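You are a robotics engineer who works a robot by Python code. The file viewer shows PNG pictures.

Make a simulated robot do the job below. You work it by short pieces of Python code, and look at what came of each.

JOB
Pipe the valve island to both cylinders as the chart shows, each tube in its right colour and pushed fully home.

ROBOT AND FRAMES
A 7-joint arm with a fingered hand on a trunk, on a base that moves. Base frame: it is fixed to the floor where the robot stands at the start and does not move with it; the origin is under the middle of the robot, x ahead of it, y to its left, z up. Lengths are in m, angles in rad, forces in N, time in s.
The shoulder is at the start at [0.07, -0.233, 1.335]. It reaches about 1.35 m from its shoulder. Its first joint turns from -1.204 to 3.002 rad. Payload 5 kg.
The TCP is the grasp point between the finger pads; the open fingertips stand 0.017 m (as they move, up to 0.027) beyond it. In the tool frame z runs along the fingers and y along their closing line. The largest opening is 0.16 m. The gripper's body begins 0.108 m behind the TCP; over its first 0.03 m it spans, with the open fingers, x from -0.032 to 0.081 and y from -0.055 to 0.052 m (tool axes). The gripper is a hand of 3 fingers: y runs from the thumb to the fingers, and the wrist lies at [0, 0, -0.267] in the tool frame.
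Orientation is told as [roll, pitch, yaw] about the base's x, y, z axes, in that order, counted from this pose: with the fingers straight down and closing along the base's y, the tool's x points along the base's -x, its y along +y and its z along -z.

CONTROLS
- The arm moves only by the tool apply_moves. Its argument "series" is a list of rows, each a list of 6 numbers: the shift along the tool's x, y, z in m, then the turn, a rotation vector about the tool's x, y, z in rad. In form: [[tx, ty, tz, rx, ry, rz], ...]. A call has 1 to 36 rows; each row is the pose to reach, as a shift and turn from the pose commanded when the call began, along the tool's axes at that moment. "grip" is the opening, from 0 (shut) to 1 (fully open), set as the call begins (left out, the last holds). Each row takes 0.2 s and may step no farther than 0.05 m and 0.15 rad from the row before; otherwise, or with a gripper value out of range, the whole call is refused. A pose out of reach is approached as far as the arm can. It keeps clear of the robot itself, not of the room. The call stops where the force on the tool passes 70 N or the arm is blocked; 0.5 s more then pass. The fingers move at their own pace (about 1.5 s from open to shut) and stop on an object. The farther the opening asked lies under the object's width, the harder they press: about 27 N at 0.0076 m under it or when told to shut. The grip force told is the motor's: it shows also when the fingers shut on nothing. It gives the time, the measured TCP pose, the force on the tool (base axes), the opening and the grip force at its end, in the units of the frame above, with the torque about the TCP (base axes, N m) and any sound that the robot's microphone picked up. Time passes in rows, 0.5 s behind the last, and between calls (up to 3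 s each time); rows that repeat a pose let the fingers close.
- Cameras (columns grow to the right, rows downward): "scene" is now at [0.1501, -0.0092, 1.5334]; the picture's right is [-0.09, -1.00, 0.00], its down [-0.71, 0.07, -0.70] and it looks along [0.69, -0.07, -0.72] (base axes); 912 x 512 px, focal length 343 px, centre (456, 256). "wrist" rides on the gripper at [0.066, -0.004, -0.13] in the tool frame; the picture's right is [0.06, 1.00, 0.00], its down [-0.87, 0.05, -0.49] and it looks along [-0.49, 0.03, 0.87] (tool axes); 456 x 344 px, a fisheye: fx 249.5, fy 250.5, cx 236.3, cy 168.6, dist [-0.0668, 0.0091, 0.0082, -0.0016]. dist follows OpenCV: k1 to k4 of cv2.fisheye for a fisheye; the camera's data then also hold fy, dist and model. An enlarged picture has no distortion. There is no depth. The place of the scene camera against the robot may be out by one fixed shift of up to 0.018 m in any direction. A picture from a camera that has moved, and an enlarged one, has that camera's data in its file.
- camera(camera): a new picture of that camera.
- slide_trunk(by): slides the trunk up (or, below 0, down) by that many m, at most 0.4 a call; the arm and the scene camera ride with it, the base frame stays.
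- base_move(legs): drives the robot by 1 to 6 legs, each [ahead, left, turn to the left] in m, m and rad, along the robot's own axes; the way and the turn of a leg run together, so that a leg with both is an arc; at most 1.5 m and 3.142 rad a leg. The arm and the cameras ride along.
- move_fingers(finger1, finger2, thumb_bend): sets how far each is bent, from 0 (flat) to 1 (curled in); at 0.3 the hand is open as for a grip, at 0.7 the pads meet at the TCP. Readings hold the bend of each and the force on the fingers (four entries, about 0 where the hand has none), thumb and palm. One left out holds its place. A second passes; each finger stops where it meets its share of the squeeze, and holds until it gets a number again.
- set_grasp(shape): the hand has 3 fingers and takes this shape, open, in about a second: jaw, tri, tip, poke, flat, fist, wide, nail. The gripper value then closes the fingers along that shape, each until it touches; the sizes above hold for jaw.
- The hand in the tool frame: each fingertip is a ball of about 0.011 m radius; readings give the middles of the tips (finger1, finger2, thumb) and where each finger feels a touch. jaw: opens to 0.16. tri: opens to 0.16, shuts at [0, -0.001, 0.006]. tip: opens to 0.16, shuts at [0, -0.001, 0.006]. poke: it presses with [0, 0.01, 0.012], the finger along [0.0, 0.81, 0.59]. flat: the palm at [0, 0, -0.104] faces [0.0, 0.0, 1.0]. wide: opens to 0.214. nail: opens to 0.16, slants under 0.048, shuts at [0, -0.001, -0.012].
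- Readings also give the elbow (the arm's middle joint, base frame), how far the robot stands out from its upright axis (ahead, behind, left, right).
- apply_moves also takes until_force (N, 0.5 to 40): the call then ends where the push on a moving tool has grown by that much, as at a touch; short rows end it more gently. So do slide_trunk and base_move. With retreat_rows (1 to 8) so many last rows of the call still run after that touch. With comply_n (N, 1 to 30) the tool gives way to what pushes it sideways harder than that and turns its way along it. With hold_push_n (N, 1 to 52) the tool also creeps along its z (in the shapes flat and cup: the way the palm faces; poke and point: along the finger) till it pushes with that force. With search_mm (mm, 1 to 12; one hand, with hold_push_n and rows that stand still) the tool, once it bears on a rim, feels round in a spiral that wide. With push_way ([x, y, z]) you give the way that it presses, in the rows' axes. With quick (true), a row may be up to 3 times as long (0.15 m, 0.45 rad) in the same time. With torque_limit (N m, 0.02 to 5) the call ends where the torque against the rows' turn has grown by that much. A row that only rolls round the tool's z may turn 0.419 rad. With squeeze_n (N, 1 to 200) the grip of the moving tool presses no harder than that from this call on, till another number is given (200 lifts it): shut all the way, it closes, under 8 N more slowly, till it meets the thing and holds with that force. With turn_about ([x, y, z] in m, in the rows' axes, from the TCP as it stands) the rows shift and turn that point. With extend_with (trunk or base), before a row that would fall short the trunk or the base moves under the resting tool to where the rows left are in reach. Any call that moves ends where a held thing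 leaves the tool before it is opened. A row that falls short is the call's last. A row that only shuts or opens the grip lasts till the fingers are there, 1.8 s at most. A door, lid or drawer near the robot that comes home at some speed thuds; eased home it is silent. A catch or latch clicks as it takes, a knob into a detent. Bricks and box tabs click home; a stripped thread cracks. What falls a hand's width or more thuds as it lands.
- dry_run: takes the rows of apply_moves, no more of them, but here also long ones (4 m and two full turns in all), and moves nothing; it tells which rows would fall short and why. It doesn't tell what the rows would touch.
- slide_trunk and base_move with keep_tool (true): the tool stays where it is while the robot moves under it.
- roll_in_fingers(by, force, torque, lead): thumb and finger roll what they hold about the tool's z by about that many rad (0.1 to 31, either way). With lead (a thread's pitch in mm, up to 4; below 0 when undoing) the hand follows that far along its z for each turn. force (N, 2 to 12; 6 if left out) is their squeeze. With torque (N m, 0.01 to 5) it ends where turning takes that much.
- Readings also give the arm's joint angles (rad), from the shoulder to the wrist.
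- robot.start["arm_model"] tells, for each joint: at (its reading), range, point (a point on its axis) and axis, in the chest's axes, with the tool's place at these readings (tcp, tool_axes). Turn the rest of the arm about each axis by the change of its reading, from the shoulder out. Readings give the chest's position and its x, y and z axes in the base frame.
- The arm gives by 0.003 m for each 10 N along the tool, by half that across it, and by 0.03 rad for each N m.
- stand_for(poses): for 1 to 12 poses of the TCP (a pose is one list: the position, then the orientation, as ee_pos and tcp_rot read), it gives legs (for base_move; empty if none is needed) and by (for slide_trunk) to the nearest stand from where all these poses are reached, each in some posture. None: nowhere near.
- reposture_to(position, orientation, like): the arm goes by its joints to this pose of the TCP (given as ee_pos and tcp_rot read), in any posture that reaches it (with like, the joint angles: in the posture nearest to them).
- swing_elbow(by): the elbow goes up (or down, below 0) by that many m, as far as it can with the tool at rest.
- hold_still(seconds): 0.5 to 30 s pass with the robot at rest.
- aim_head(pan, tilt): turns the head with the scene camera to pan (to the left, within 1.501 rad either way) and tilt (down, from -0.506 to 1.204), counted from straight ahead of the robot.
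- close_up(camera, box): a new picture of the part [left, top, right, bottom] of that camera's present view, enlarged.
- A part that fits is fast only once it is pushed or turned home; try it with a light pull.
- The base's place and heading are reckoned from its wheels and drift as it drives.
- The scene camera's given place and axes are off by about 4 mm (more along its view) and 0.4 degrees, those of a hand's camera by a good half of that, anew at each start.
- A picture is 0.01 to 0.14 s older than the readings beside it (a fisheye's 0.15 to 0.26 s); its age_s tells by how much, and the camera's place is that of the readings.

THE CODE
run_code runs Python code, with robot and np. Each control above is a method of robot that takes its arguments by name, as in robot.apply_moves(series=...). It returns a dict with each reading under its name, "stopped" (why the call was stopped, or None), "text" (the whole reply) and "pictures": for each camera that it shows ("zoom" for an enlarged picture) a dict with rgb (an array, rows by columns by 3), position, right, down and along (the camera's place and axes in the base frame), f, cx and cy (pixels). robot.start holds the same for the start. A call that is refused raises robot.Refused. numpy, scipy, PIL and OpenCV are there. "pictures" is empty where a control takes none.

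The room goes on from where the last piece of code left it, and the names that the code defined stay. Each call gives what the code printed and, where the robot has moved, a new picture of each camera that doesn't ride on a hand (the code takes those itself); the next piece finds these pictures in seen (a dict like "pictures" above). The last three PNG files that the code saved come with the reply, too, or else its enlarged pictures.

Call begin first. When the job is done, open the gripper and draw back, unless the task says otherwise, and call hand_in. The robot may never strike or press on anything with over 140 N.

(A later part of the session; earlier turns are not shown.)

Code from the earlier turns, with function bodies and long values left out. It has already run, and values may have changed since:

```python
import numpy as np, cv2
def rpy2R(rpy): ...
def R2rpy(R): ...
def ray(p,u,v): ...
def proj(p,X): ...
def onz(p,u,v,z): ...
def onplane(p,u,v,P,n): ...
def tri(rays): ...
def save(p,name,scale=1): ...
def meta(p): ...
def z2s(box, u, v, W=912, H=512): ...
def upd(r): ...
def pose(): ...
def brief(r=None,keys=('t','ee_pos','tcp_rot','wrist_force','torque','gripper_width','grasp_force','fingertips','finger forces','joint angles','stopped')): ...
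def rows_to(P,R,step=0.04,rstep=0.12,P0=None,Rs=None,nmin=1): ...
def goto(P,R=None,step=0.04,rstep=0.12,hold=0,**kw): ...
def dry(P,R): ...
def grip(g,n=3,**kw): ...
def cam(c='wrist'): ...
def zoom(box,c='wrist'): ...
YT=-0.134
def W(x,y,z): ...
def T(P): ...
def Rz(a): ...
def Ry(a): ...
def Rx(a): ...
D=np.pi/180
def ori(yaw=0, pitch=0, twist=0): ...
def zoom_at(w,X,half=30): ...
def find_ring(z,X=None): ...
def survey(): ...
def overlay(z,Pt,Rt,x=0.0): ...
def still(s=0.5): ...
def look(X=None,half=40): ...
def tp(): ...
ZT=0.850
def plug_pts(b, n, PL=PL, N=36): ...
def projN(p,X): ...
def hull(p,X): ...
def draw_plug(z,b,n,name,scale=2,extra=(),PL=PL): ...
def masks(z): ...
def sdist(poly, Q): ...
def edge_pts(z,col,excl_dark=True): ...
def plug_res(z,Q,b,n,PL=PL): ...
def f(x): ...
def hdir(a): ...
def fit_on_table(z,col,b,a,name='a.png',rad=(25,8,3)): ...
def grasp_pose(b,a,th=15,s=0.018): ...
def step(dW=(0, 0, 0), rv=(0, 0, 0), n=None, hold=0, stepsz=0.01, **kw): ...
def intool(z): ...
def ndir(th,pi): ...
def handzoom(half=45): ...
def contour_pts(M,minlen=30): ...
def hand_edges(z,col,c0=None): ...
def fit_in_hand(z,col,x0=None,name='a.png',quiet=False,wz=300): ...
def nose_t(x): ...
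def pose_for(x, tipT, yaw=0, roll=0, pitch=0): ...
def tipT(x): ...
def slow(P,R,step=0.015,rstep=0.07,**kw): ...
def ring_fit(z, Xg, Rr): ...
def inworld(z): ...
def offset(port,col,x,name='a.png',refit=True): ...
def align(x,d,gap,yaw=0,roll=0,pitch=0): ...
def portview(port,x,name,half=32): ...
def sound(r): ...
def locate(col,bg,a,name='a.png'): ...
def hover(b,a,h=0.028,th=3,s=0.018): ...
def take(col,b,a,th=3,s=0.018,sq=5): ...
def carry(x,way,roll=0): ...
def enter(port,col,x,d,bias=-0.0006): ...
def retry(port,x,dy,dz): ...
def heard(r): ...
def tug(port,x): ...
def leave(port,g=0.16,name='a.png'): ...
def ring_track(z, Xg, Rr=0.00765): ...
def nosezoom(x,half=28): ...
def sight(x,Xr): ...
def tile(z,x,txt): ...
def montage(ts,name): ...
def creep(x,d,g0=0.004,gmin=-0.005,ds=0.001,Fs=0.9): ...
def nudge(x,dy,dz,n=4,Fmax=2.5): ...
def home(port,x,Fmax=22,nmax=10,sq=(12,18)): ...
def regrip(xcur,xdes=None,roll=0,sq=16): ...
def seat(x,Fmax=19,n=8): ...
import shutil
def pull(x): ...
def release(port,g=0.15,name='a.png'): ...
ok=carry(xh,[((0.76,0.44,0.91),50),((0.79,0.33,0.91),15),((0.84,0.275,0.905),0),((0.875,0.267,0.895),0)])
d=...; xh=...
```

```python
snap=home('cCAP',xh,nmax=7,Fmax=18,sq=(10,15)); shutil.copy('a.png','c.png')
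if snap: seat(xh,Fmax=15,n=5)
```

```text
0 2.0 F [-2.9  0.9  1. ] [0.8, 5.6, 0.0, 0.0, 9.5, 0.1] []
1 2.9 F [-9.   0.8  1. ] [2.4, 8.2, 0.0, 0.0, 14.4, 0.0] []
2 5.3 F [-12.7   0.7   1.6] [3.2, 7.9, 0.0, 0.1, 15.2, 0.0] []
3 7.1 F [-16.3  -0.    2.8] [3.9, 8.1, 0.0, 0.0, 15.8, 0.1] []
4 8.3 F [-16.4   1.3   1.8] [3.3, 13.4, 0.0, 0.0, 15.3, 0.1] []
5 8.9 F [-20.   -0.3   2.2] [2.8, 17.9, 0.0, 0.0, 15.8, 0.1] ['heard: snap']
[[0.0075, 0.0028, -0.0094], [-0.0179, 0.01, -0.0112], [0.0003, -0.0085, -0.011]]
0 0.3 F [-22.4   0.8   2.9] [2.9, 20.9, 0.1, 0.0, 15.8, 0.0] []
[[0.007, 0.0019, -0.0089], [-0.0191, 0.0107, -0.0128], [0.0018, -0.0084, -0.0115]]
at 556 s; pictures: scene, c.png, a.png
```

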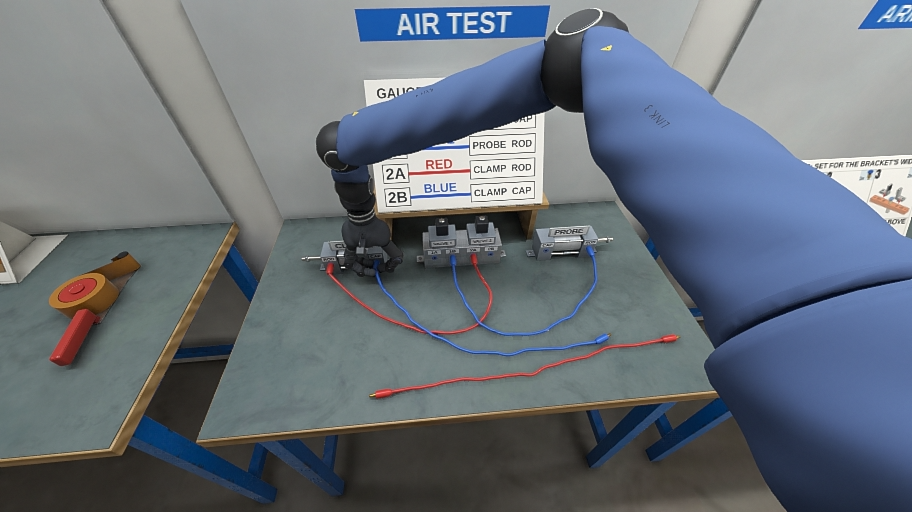

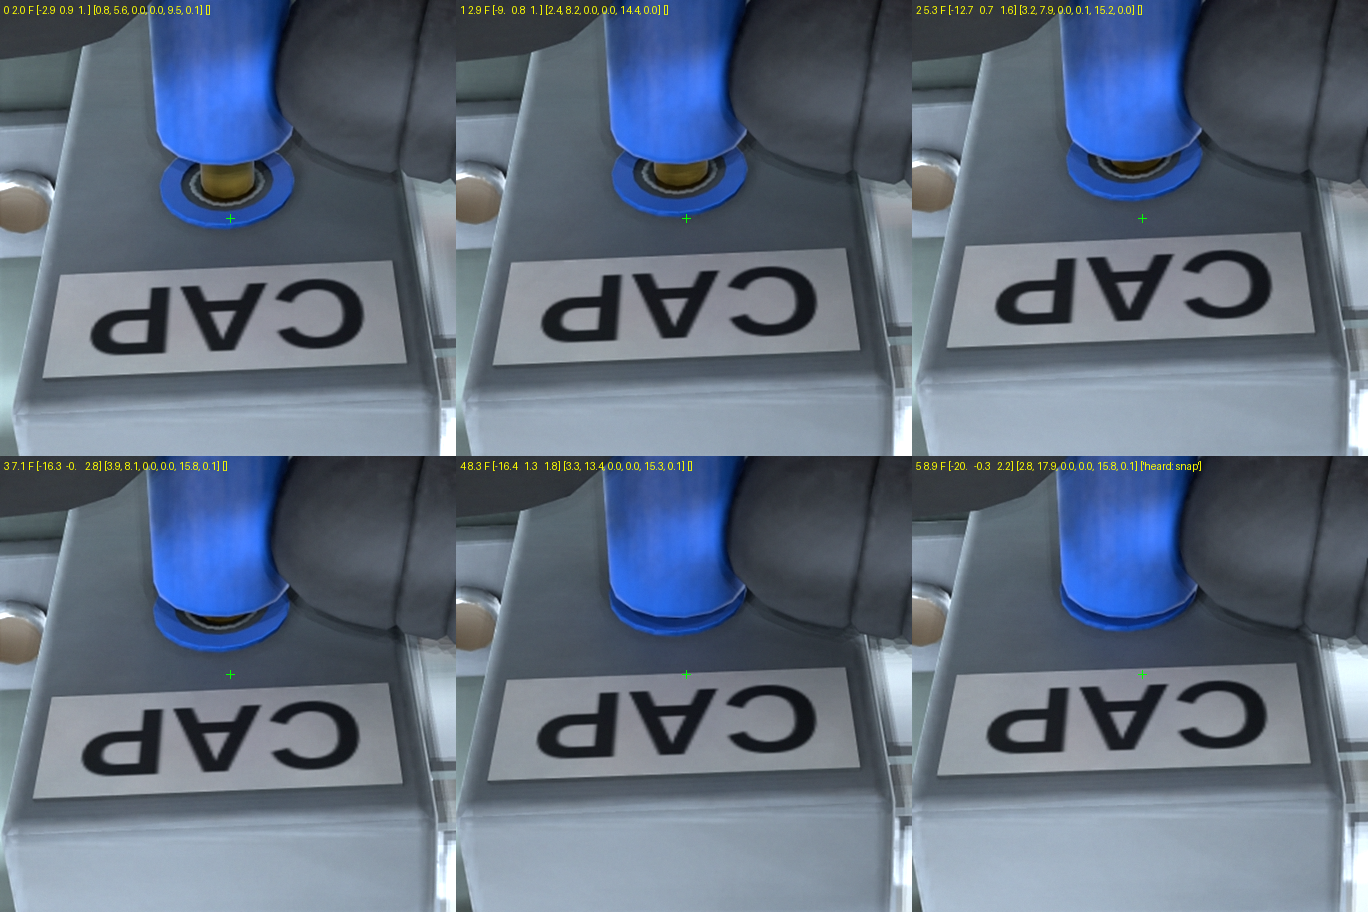

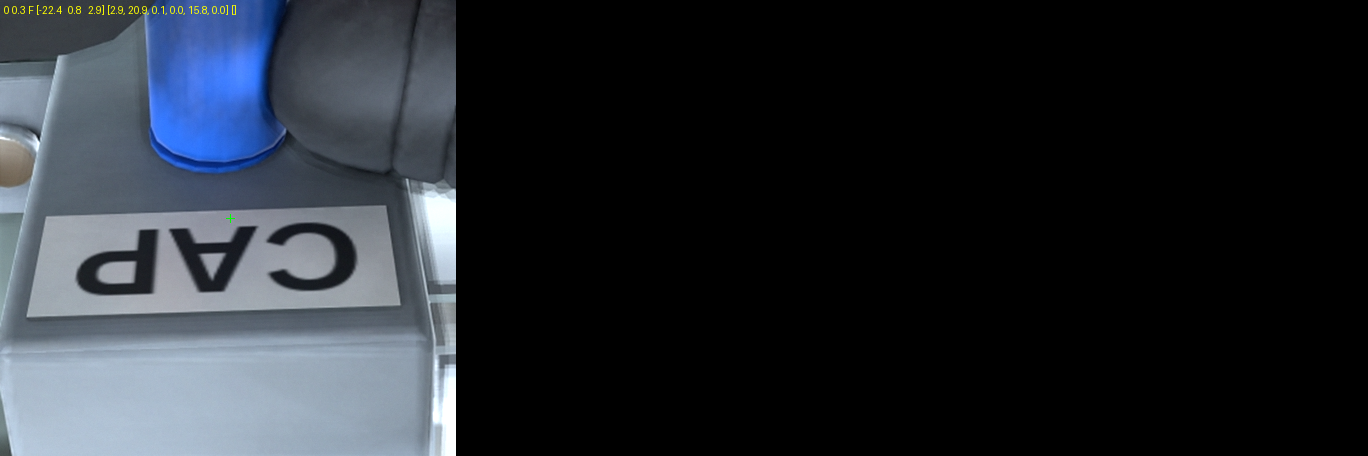

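```python
pull(xh)
xc=xh.copy(); xc[:3]=[-0.023,-0.002,-0.0095]
xh=regrip(xc,np.array([-0.0265,-0.003,-0.008,3*D,8*D])); seat(xh,Fmax=16)
```

```text
pull [5.3747 2.5711 0.07  ] [0.9324 0.2659 0.8892] []
F [-0.36  -0.099 -0.3  ] [0.1, 0.0, 0.0, 0.1, 0.0, 0.0]
t=569.0 | ee_pos=[0.9192, 0.1446, 0.878] | tcp_rot=[-0.009, -0.144, -0.084] | wrist_force=[1.3, 1.0, 0.5] | torque=[-0.02, -0.03, -0.02] | gripper_width=0.0039 | grasp_force=15.9 | fingertips=[[0.0154, 0.0062, -0.0121], [-0.0151, 0.0154, -0.0113], [0.0001, -0.016, -0.014]] | finger forces=[0.0, 6.4, 0.0, 0.0, 12.3, 0.0] | joint angles=[1.696, 0.068, -2.04, 1.604, -1.105, -0.037, 1.482] | stopped=None
[None, [-0.0151, 0.0069, -0.0106], [-0.0031, -0.0068, -0.0108]] [0.3886 0.8596 0.41  ]
0 0.2 F [-1.8 -0.1  1. ] [0.1, 6.2, 0.0, 0.1, 14.0, 0.1] []
1 0.2 F [-3.7 -0.3  0.9] [0.0, 6.3, 0.0, 0.0, 14.1, 0.1] []
2 2.1 F [-8.4 -0.8  0.6] [0.0, 6.5, 0.0, 0.1, 15.7, 0.0] []
3 2.0 F [-10.1  -0.5   0.7] [0.0, 6.7, 0.1, 0.1, 16.0, 0.0] []
4 2.5 F [-10.4  -0.5   1.3] [0.0, 6.8, 0.0, 0.0, 15.9, 0.0] []
5 3.8 F [-14.7  -0.9   2.4] [0.0, 6.8, 0.0, 0.0, 16.5, 0.0] []
6 4.0 F [-16.9   0.4   2.4] [0.0, 7.4, 0.1, 0.1, 16.4, 0.0] []
[None, [-0.0153, 0.0076, -0.0116], [-0.002, -0.0071, -0.012]]
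at 575 s; pictures: scene, c.png, a.png
```

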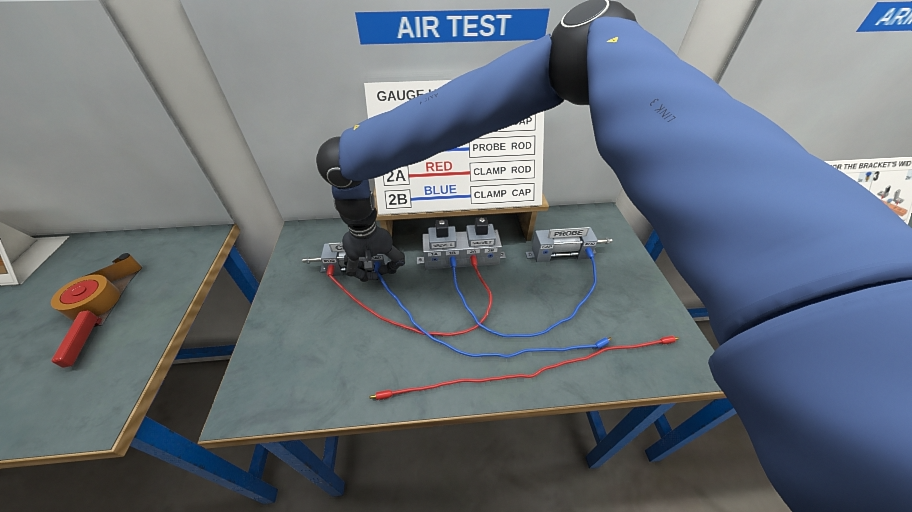

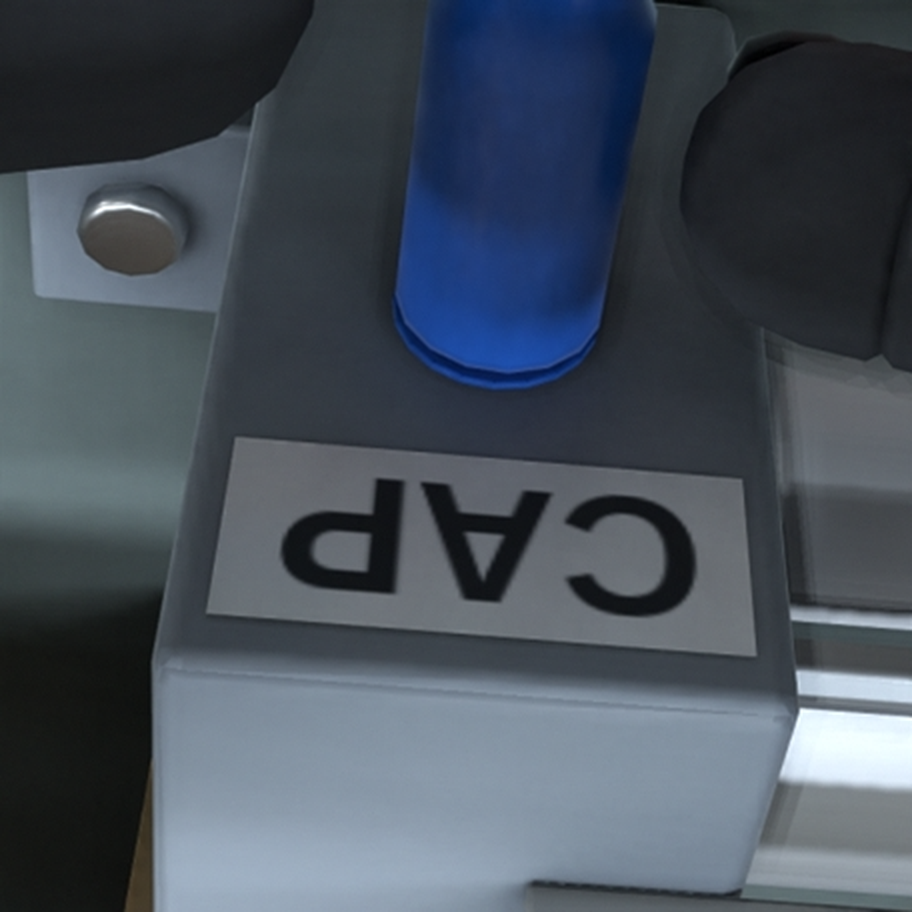

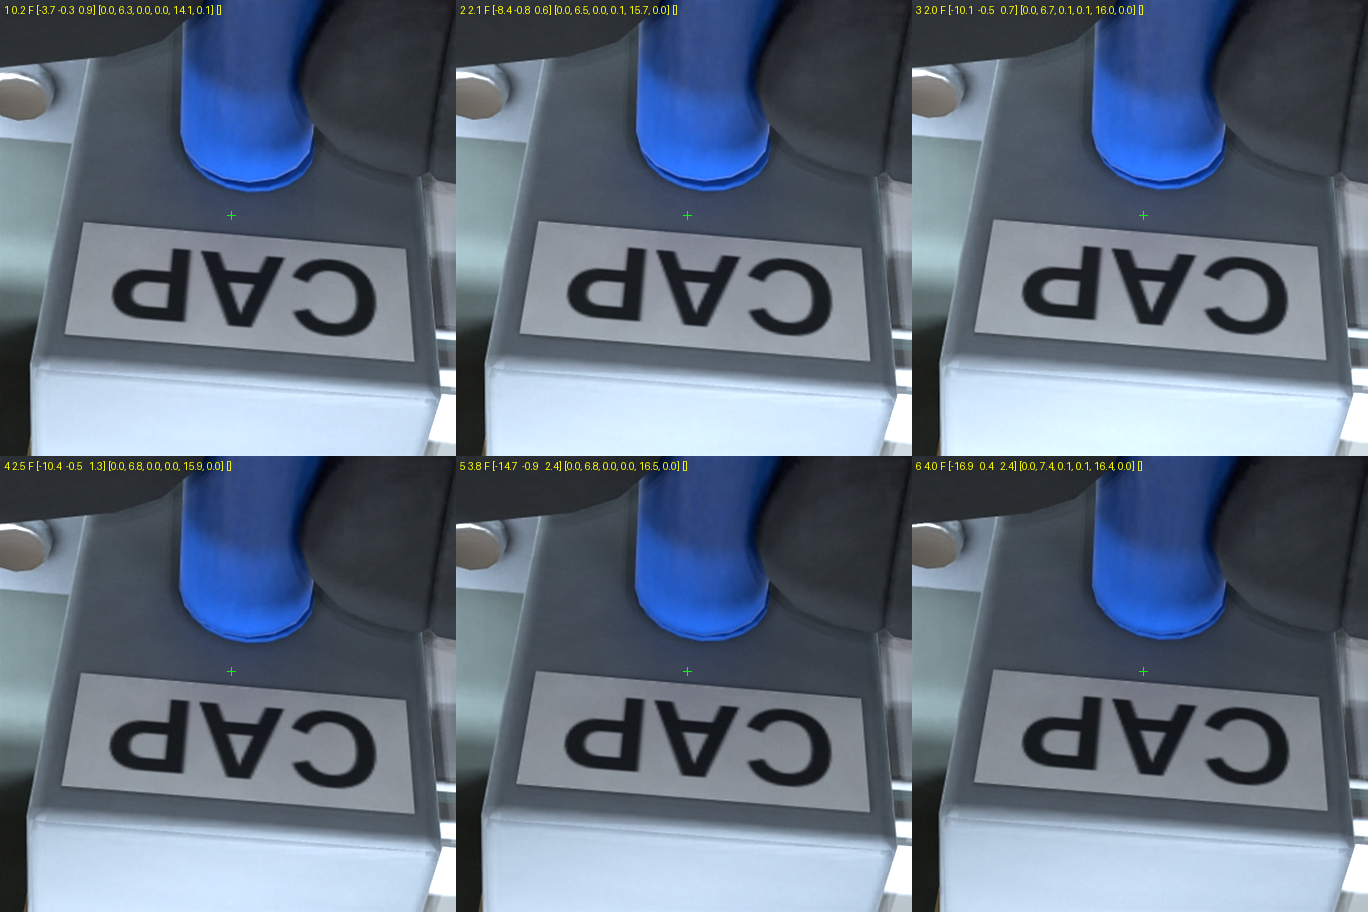

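```python
release('cCAP')
r=goto(W(0.76,0.05,1.0),ori(-10,0))
r=goto(W(0.66,-0.22,0.97),ori(-70,0),grip=0.17,hold=1); still(); brief()
w=cam(); save(w,'b.png',2)
```

```text
open F [-0.2, -0.7, 0.3] [0.0, 0.1, 0.0, 0.0, 0.1, 0.0]
t=586.5 | ee_pos=[0.6265, -0.3057, 0.971] | tcp_rot=[-0.006, -0.005, -1.355] | wrist_force=[0.0, -0.3, 0.1] | torque=[0.0, -0.01, 0.02] | gripper_width=0.0267 | grasp_force=0.1 | fingertips=[[0.015, 0.0236, -0.0117], [-0.0149, 0.0237, -0.0119], [-0.0007, -0.026, -0.0128]] | finger forces=[0.0, 0.0, 0.0, 0.1, 0.1, 0.0] | joint angles=[1.897, 1.084, -2.086, 2.339, -1.316, -0.047, 2.433] | stopped=None
at 586 s; pictures: scene, a.png, b.png
```

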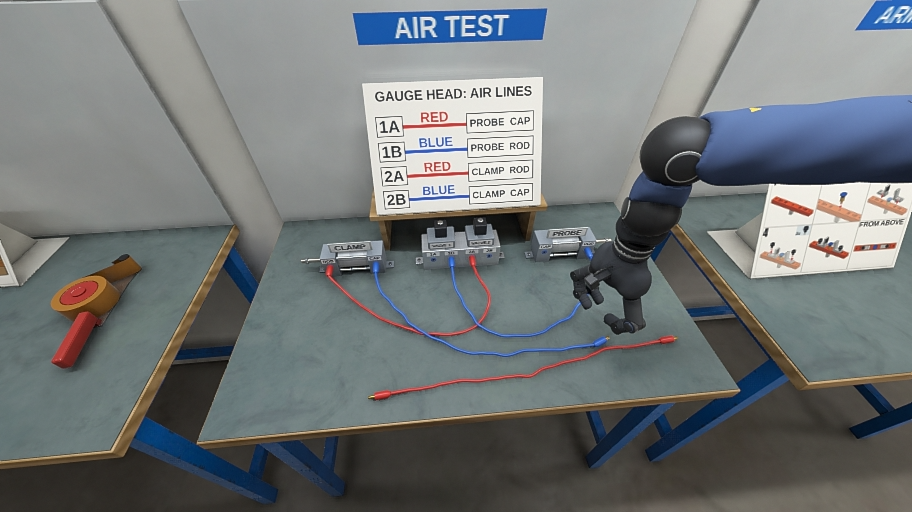

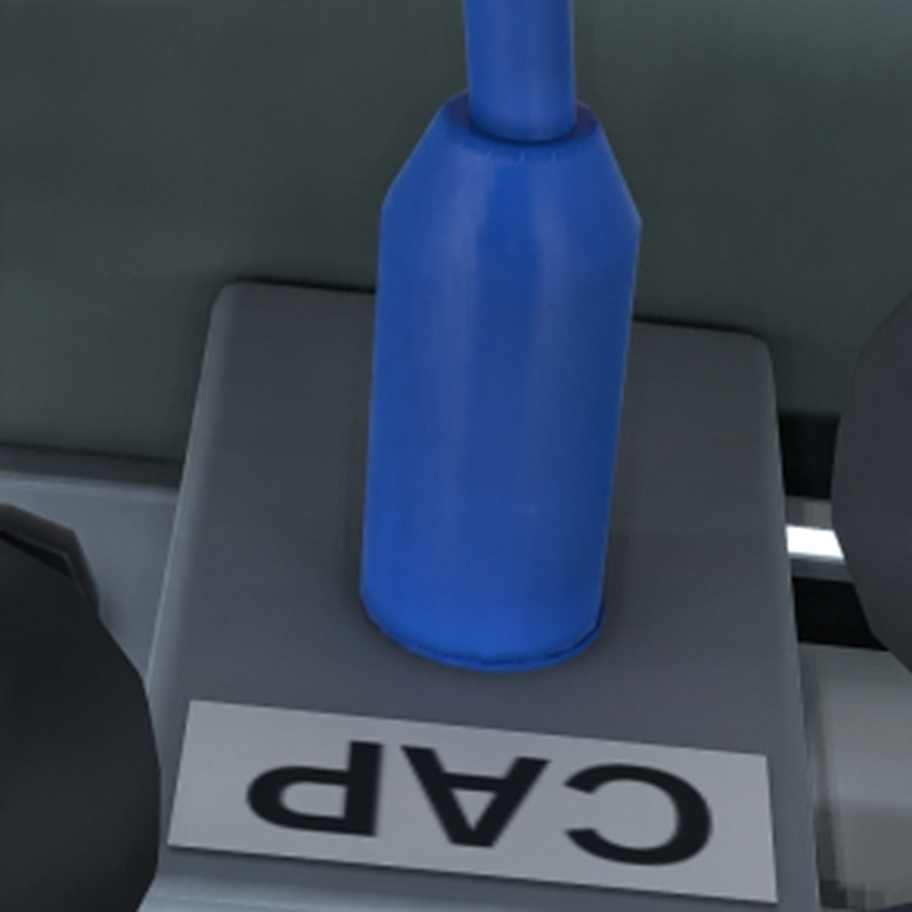

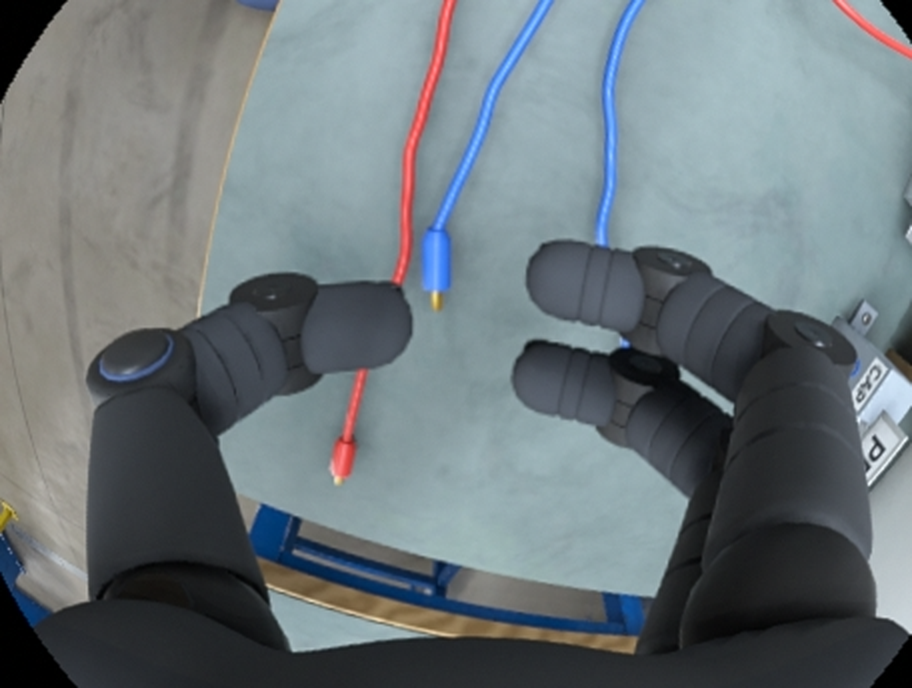

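```python
for nm,(u,v) in {'bn tip':(437,309),'bn rear':(438,228),'bn1':(490,105),'bn2':(545,3),'rn0':(449,3),'rn1':(412,150),'rn2':(405,260),'rn3':(362,375),'rn rear':(347,440),'rn tip':(337,484),'bf1':(635,3),'bf2':(610,120),'bf3':(601,240),'bf4':(625,345),'edge':(220,190)}.items():
    print(nm,T(onz(w,u/2,v/2,ZT+0.005)))
r=goto(W(0.64,-0.31,0.98),ori(-85,0))
r=upd(robot.set_grasp(shape='jaw')); r=grip(0.2,8)
r=goto(W(0.637,-0.318,0.92),ori(-85,0),hold=1); still(); brief()
w=cam(); save(w,'a.png',2)
```

```text
bn tip [ 0.6634 -0.2772  0.855 ]
bn rear [ 0.6465 -0.2338  0.855 ]
bn1 [ 0.6449 -0.1647  0.855 ]
bn2 [ 0.6469 -0.1039  0.855 ]
rn0 [ 0.6054 -0.1233  0.855 ]
rn1 [ 0.6188 -0.2007  0.855 ]
rn2 [ 0.637  -0.2571  0.855 ]
rn3 [ 0.6376 -0.3369  0.855 ]
rn rear [ 0.6427 -0.393   0.855 ]
rn tip [ 0.6465 -0.4404  0.855 ]
bf1 [ 0.6862 -0.0804  0.855 ]
bf2 [ 0.7014 -0.1448  0.855 ]
bf3 [ 0.727  -0.2042  0.855 ]
bf4 [ 0.7732 -0.254   0.855 ]
edge [ 0.5228 -0.2564  0.855 ]
t=594.0 | ee_pos=[0.5888, -0.4011, 0.9197] | tcp_rot=[-0.002, -0.003, -1.622] | wrist_force=[-0.3, -0.4, 0.5] | torque=[0.02, 0.02, -0.01] | gripper_width=0.0321 | grasp_force=0.0 | fingertips=[[0.0147, 0.0261, 0.0068], [-0.0154, 0.0259, 0.0056], [-0.0008, -0.0286, 0.0052]] | finger forces=[0.0, 0.0, 0.0, 0.0, 0.0, 0.0] | joint angles=[1.906, 1.293, -2.187, 2.283, -1.293, -0.126, 2.433] | stopped=None
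at 594 s; pictures: scene, a.png
```

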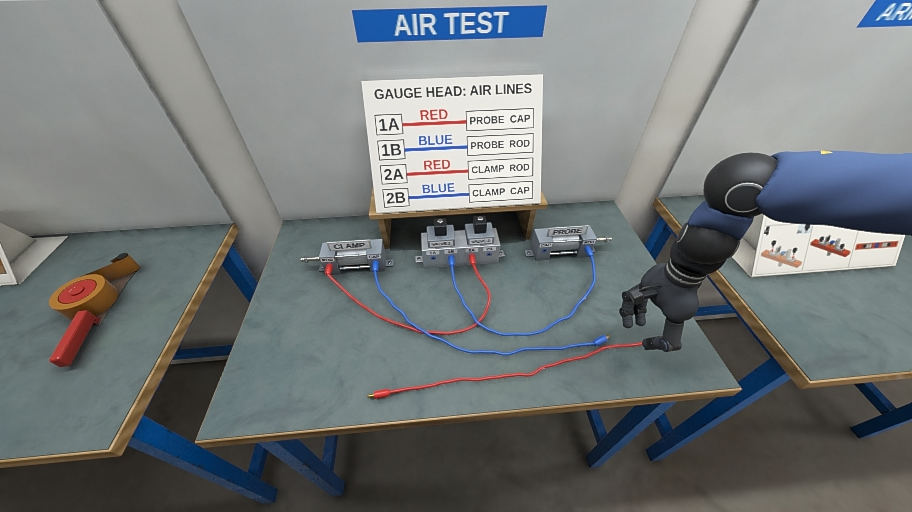

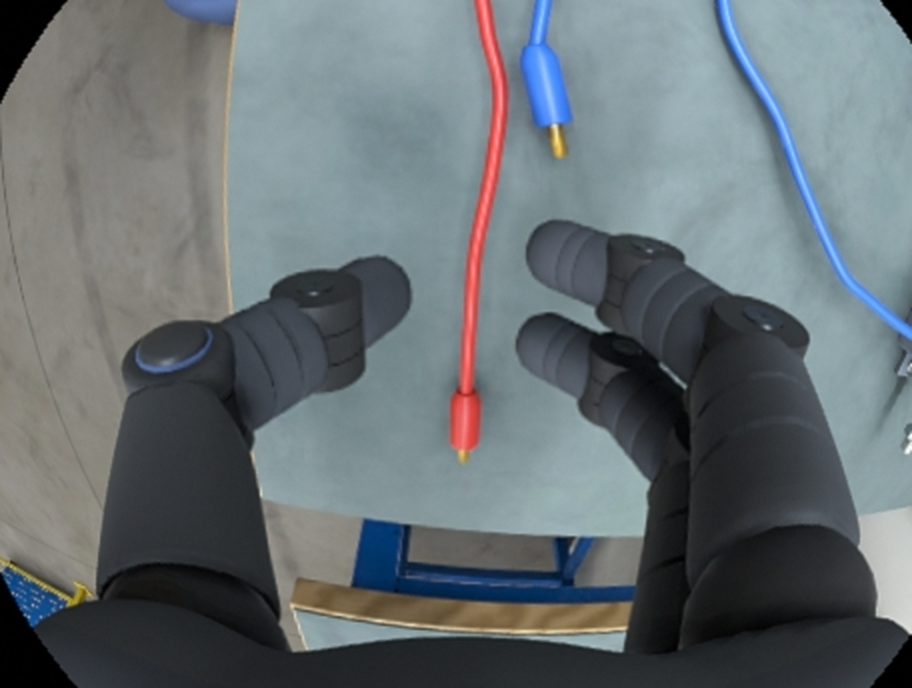

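```python
r=step((0.0,0,0.8718-tp()[2]),stepsz=0.005,until_force=3); brief()
if not r['stopped']:
    r=step((-0.055,0.0,0),stepsz=0.005,until_force=4)
    r=step((-0.018,0.045,0),stepsz=0.005,until_force=4); still()
w=cam(); save(w,'a.png',2)
r=step((0.004,0,0),n=1); r=step((0.0,0,0.08),stepsz=0.02)
r=goto(W(0.65,-0.24,0.97),ori(-68,0))
r=upd(robot.set_grasp(shape='nail')); r=grip(0.17,8)
r=goto(W(0.65,-0.24,0.935),ori(-68,0),hold=1); still()
w=cam(); save(w,'b.png',2)
b,a=locate('blue',W(0.658,-0.264,0.8575),YT-69*D,'c.png')
```

```text
t=596.4 | ee_pos=[0.5891, -0.3996, 0.8724] | tcp_rot=[-0.002, -0.003, -1.622] | wrist_force=[0.3, 0.3, 0.4] | torque=[-0.01, -0.02, 0.01] | gripper_width=0.0321 | grasp_force=0.1 | fingertips=[[0.0147, 0.0261, 0.0068], [-0.0154, 0.0259, 0.0056], [-0.0008, -0.0286, 0.0052]] | finger forces=[0.0, 0.0, 0.0, 0.0, 0.0, 0.0] | joint angles=[1.81, 1.271, -2.203, 2.243, -1.211, -0.195, 2.402] | stopped=None
plug [ 0.6576 -0.2661  0.8575] dir -67.5 rms 0.46 483
at 611 s; pictures: scene, a.png, b.png, c.png
```

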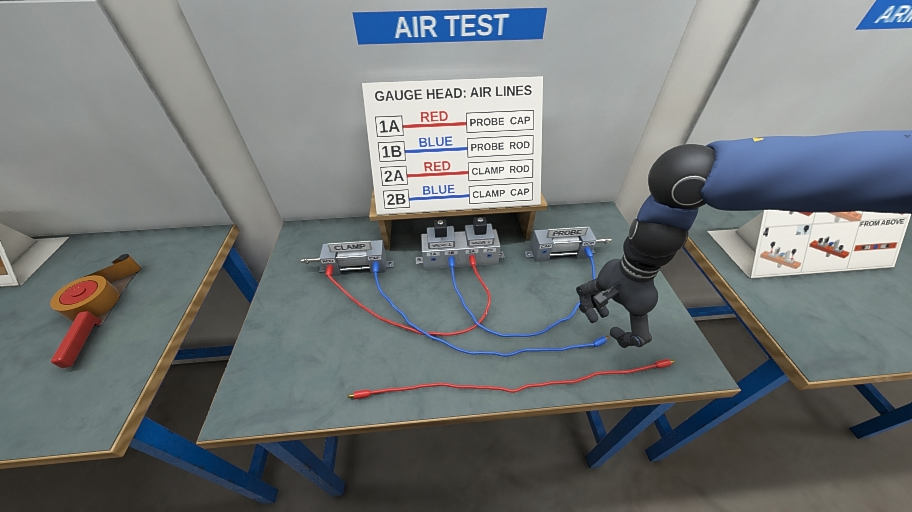

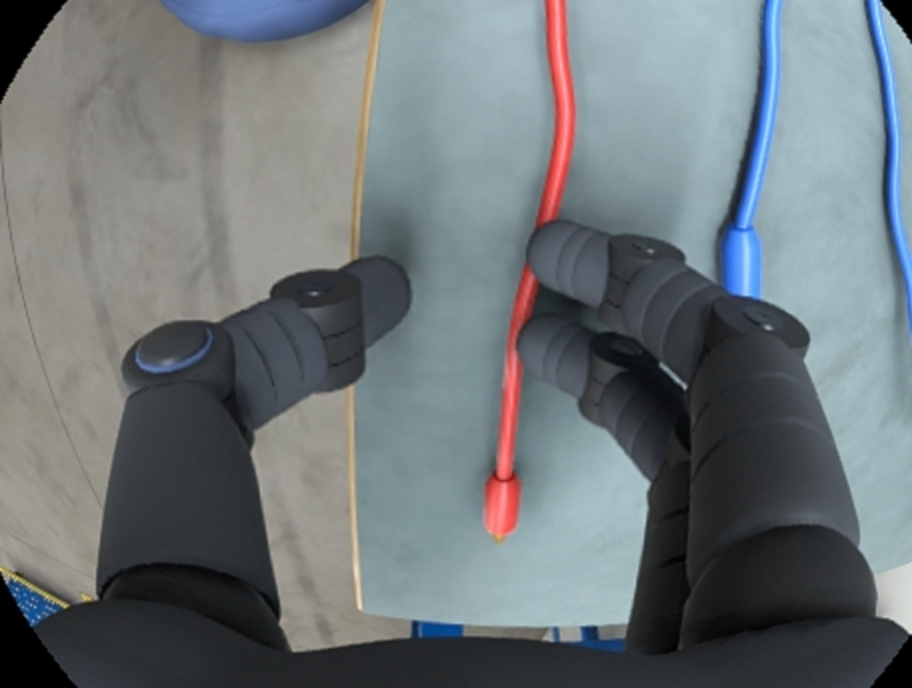

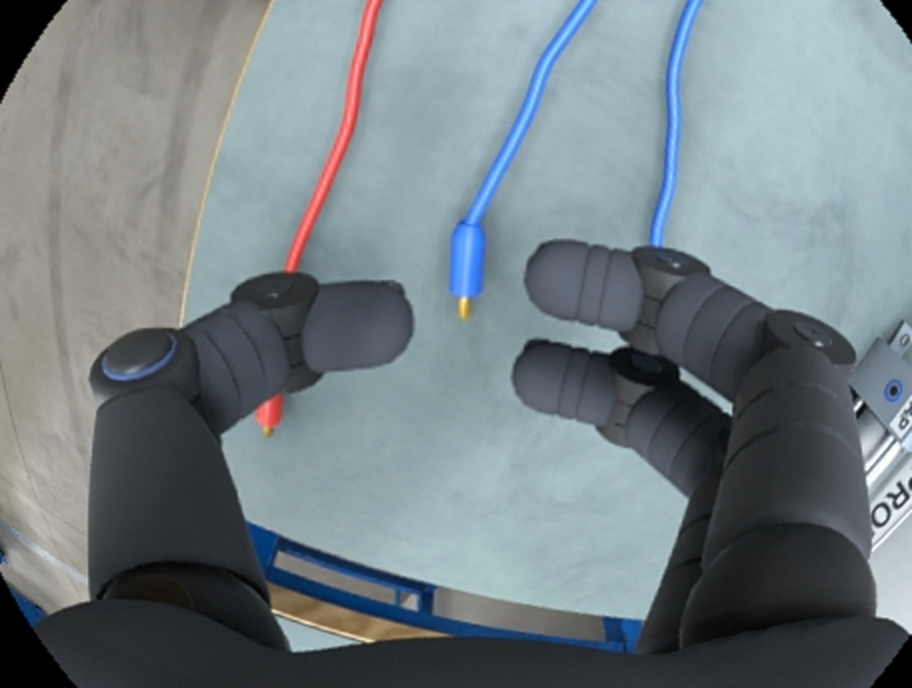

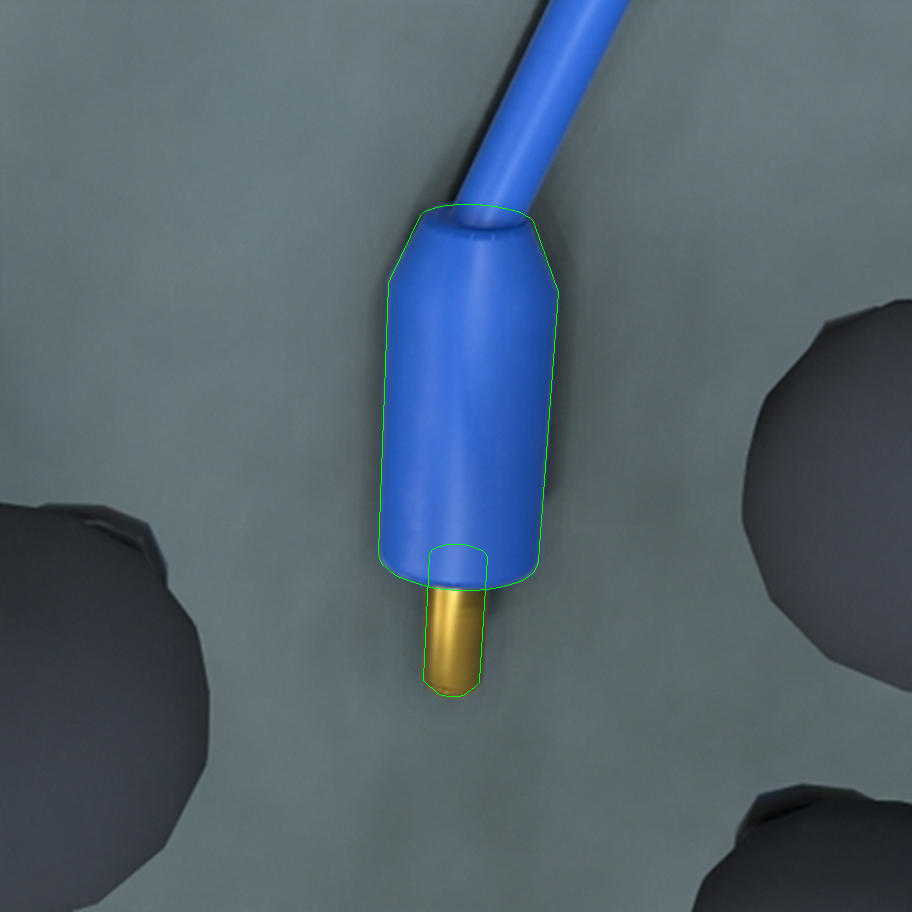

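```python
hover(b,a,th=3,s=0.0178); xh=take('blue',b,a,th=3,s=0.0178)
```

```text
plug [ 0.6587 -0.2665  0.8575] dir -67.6 rms 0.74 536
corr [ 0.0011 -0.0003 -0.0287]
STOPPED stopped in row 11: the force on the tool changed by as much as was asked; the commanded pose now lies on the row's line, as far along as the tool got
down at [ 0.6509 -0.2422  0.8492] [None, None, [0.0005, -0.0256, -0.0015]]
t=620.4 | ee_pos=[0.6123, -0.3274, 0.8489] | tcp_rot=[0.0, -0.001, -1.264] | wrist_force=[0.0, -0.6, 4.2] | torque=[0.01, 0.01, 0.01] | gripper_width=0.0057 | grasp_force=4.9 | fingertips=[[0.0152, 0.0071, -0.0119], [-0.0155, 0.013, -0.012], [-0.0001, -0.0189, -0.0129]] | finger forces=[2.4, 2.9, 0.0, 0.0, 6.2, 0.0] | joint angles=[1.63, 1.114, -2.096, 2.232, -1.176, -0.267, 2.19] | stopped=None
[[0.0147, 0.0068, -0.0012], [-0.0153, 0.0045, -0.0107], [0.0001, -0.01, -0.0119]]
in hand b(mm) [-22.5  -4.9 -11.4] twist -0.6 nose down -0.7 inl 132 / 145 53 / 58
t=623.1 | ee_pos=[0.6121, -0.3279, 0.8876] | tcp_rot=[-0.001, -0.003, -1.264] | wrist_force=[-0.4, 0.3, 0.4] | torque=[-0.03, -0.01, -0.01] | gripper_width=0.0055 | grasp_force=5.0 | fingertips=[[0.0154, 0.0079, -0.0106], [-0.0149, 0.0141, -0.012], [-0.0001, -0.0189, -0.0129]] | finger forces=[0.1, 2.4, 0.0, 0.0, 5.1, 0.0] | joint angles=[1.682, 1.134, -2.058, 2.274, -1.246, -0.215, 2.225] | stopped=None
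[None, [-0.0154, 0.0042, -0.0104], [0.0005, -0.0098, -0.0116]]
in hand b(mm) [-23.5  -5.1  -9.5] twist -0.0 nose down 0.0 inl 140 / 145 55 / 57
at 623 s; pictures: scene, a.png, b.png
```

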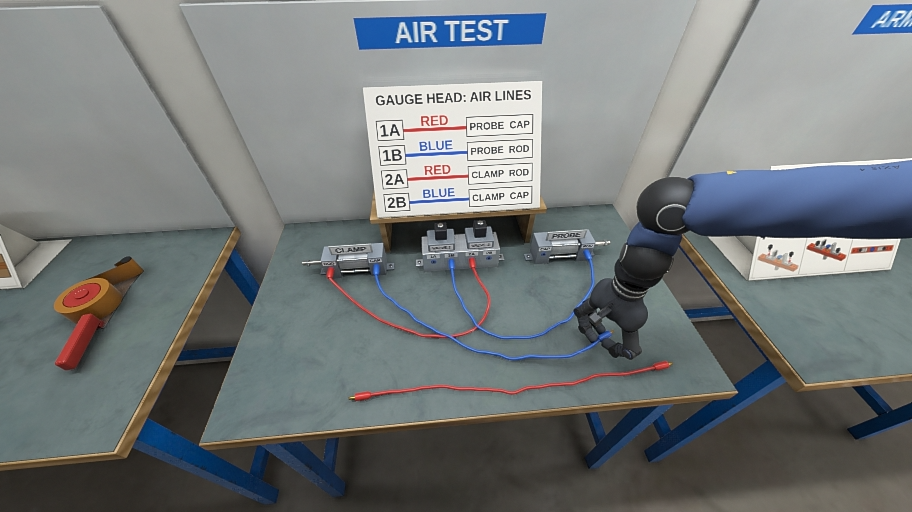

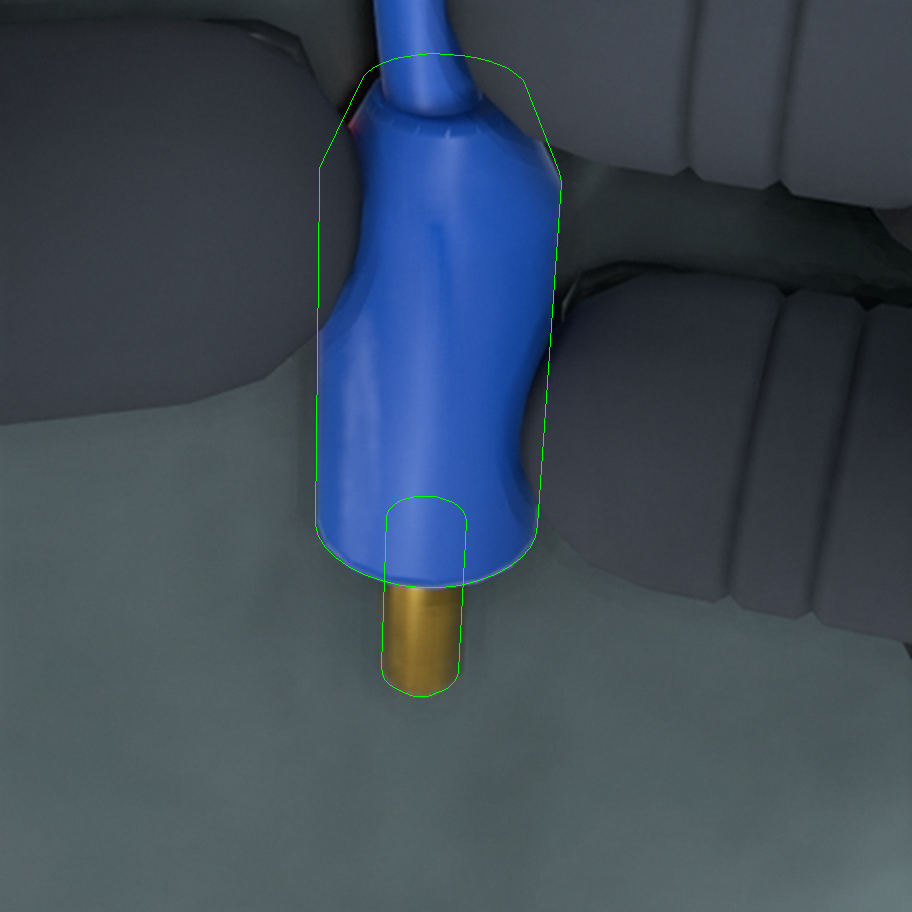

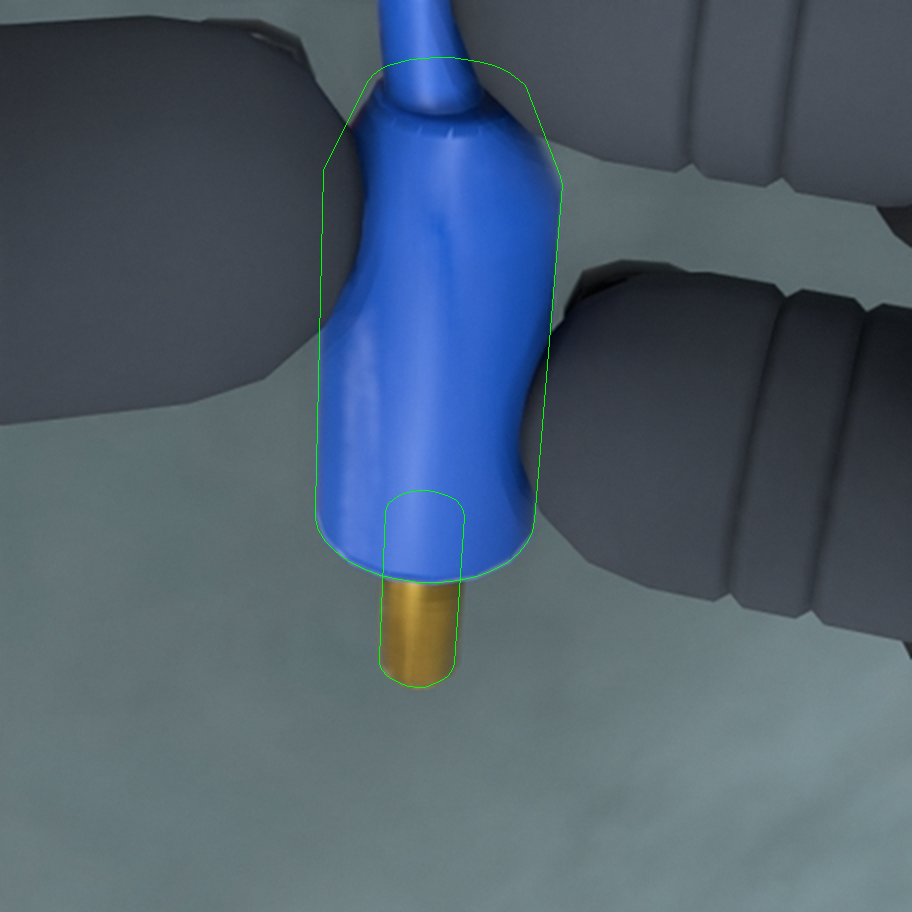

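```python
ok=carry(xh,[((0.76,-0.24,0.92),-55),((0.84,-0.16,0.92),-25),((0.865,-0.08,0.91),-5)],roll=15)
if ok:
    r=slow(*pose_for(xh,(0.875,-0.039,0.896),0,26),step=0.008,hold=1); still(0.8); brief()
    xh,d=offset('2B','blue',xh,None)
    align(xh,d+[0,0,0.003],0.018,roll=26); xh,d=offset('2B','blue',xh,'a.png')
    save(cam(),'b.png',2)
```

```text
t=630.3 | ee_pos=[0.8124, -0.1801, 0.9015] | tcp_rot=[0.26, 0.004, -0.225] | wrist_force=[0.3, -0.2, 0.1] | torque=[0.02, -0.01, 0.01] | gripper_width=0.0054 | grasp_force=5.3 | fingertips=[[0.0154, 0.0079, -0.0106], [-0.0149, 0.0141, -0.012], [-0.0001, -0.0189, -0.0129]] | finger forces=[0.0, 2.2, 0.1, 0.0, 4.9, 0.0] | joint angles=[1.602, 0.852, -1.904, 1.95, -1.038, 0.009, 1.161] | stopped=None
[None, [-0.0146, 0.0052, -0.0103], [-0.0003, -0.0089, -0.011]]
t=632.9 | ee_pos=[0.8266, -0.1416, 0.89] | tcp_rot=[0.455, -0.002, -0.129] | wrist_force=[1.0, -0.1, -0.7] | torque=[-0.01, 0.03, 0.0] | gripper_width=0.0043 | grasp_force=5.0 | fingertips=[[0.0154, 0.0079, -0.0106], [-0.0152, 0.0143, -0.0108], [0.0, -0.0186, -0.013]] | finger forces=[0.0, 2.5, 0.1, 0.0, 5.5, 0.0] | joint angles=[1.52, 0.874, -1.861, 1.902, -0.887, 0.105, 1.0] | stopped=None
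in hand b(mm) [-23.4  -4.8  -8.6] twist 0.4 nose down 0.5 inl 110 / 137 50 / 56
ring [ 0.9209 -0.0399  0.8905] sd 0.075 nose->ring mm [45.3 -2.1 -5. ] axis yaw,up 0.1 -0.5
in hand b(mm) [-23.9  -4.9  -7.9] twist 0.7 nose down 1.1 inl 112 / 136 54 / 56
ring [ 0.9201 -0.0394  0.8896] sd 0.077 nose->ring mm [18.3 -0.3 -2.1] axis yaw,up -0.1 -0.8
at 635 s; pictures: scene, a.png, b.png
```

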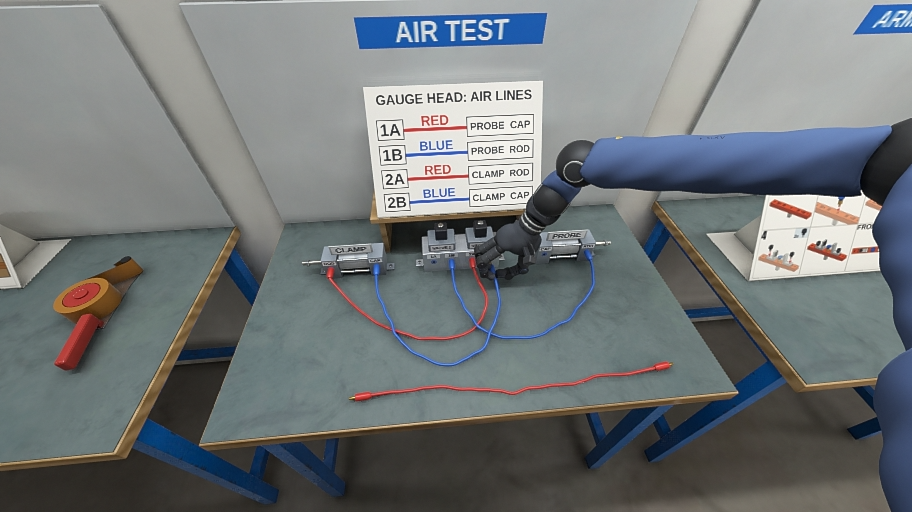

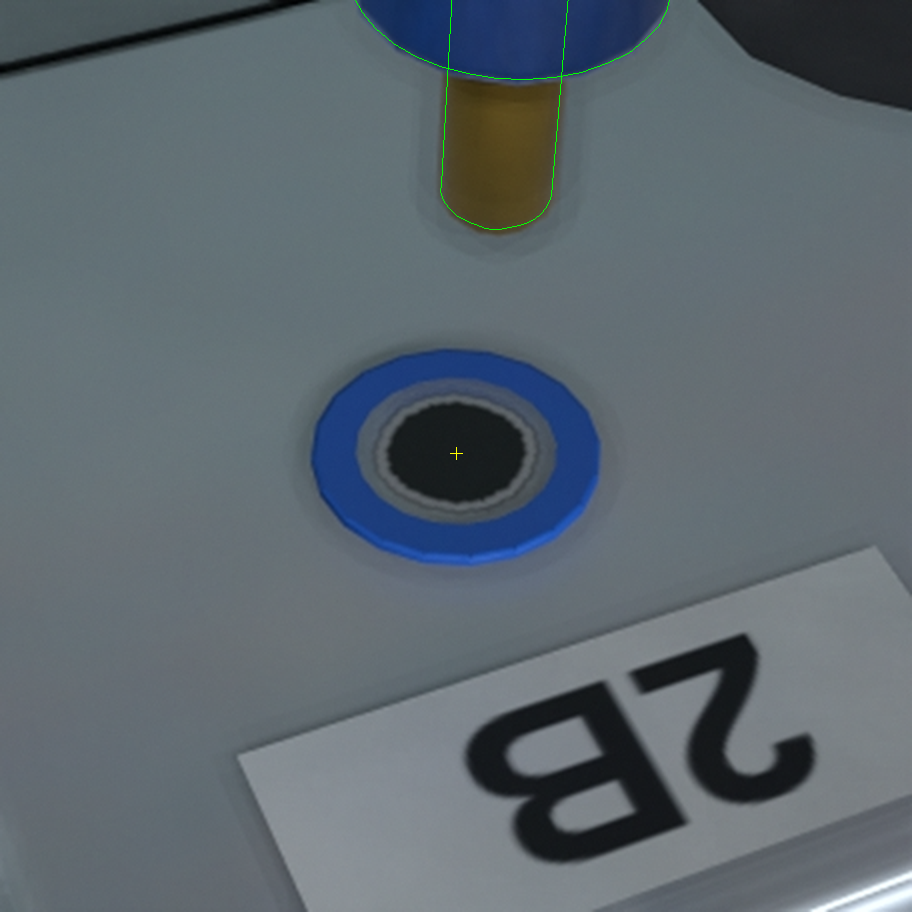

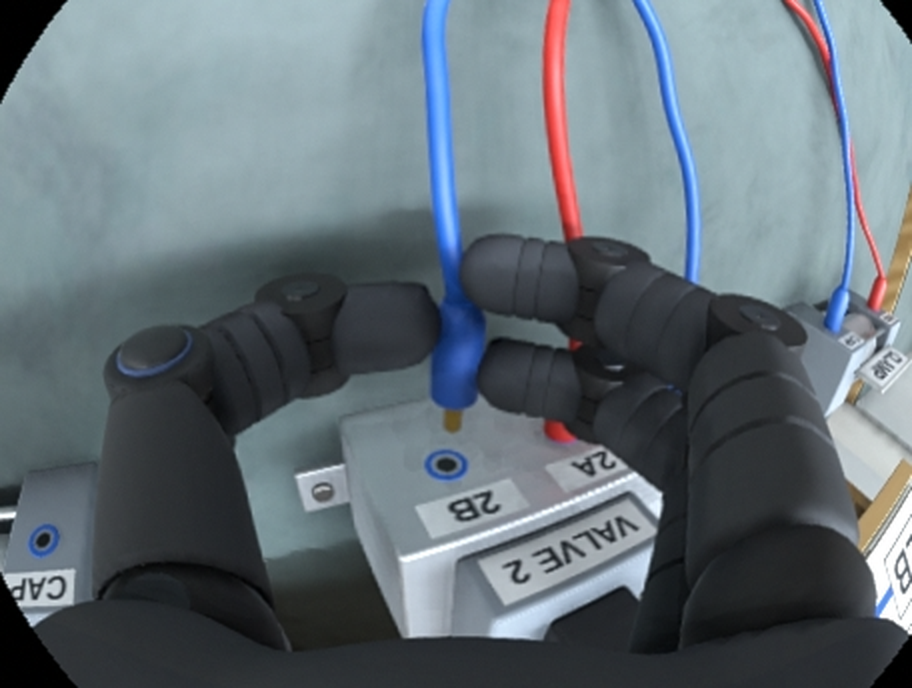

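```python
Xr=creep(xh,d,g0=0.002,gmin=-0.003,ds=0.0008,Fs=0.8)
```

```text
0 gap 2.2 e [0.7 0.2] F [0. 0. 0.] k 161
1 gap 1.8 e [-0.2 -0.4] F [0.4 0.  0.1] k 166
2 gap 1.0 e [-0.4  0.4] F [ 0.  -0.2 -0.1] k 166
3 gap 1.8 e [ 0.2 -0.3] F [ 0.2 -0.2 -0.4] k 167
4 gap 1.6 e [-0.   0.5] F [0.5 0.1 0. ] k 168
5 gap 0.3 e [ 0.6 -0.2] F [0.1 0.  0. ] k 168
6 gap -1.0 e [-0.5 -0. ] F [ 0.1 -0.1  0.1] k 170
7 gap -1.9 e [-0.1 -0. ] F [-0.8 -0.4  0.6] k 171
8 gap -2.5 e [ 0.5 -0.9] F [-1.3 -0.3  0.5] k 191
at 649 s; pictures: scene, a.png
```

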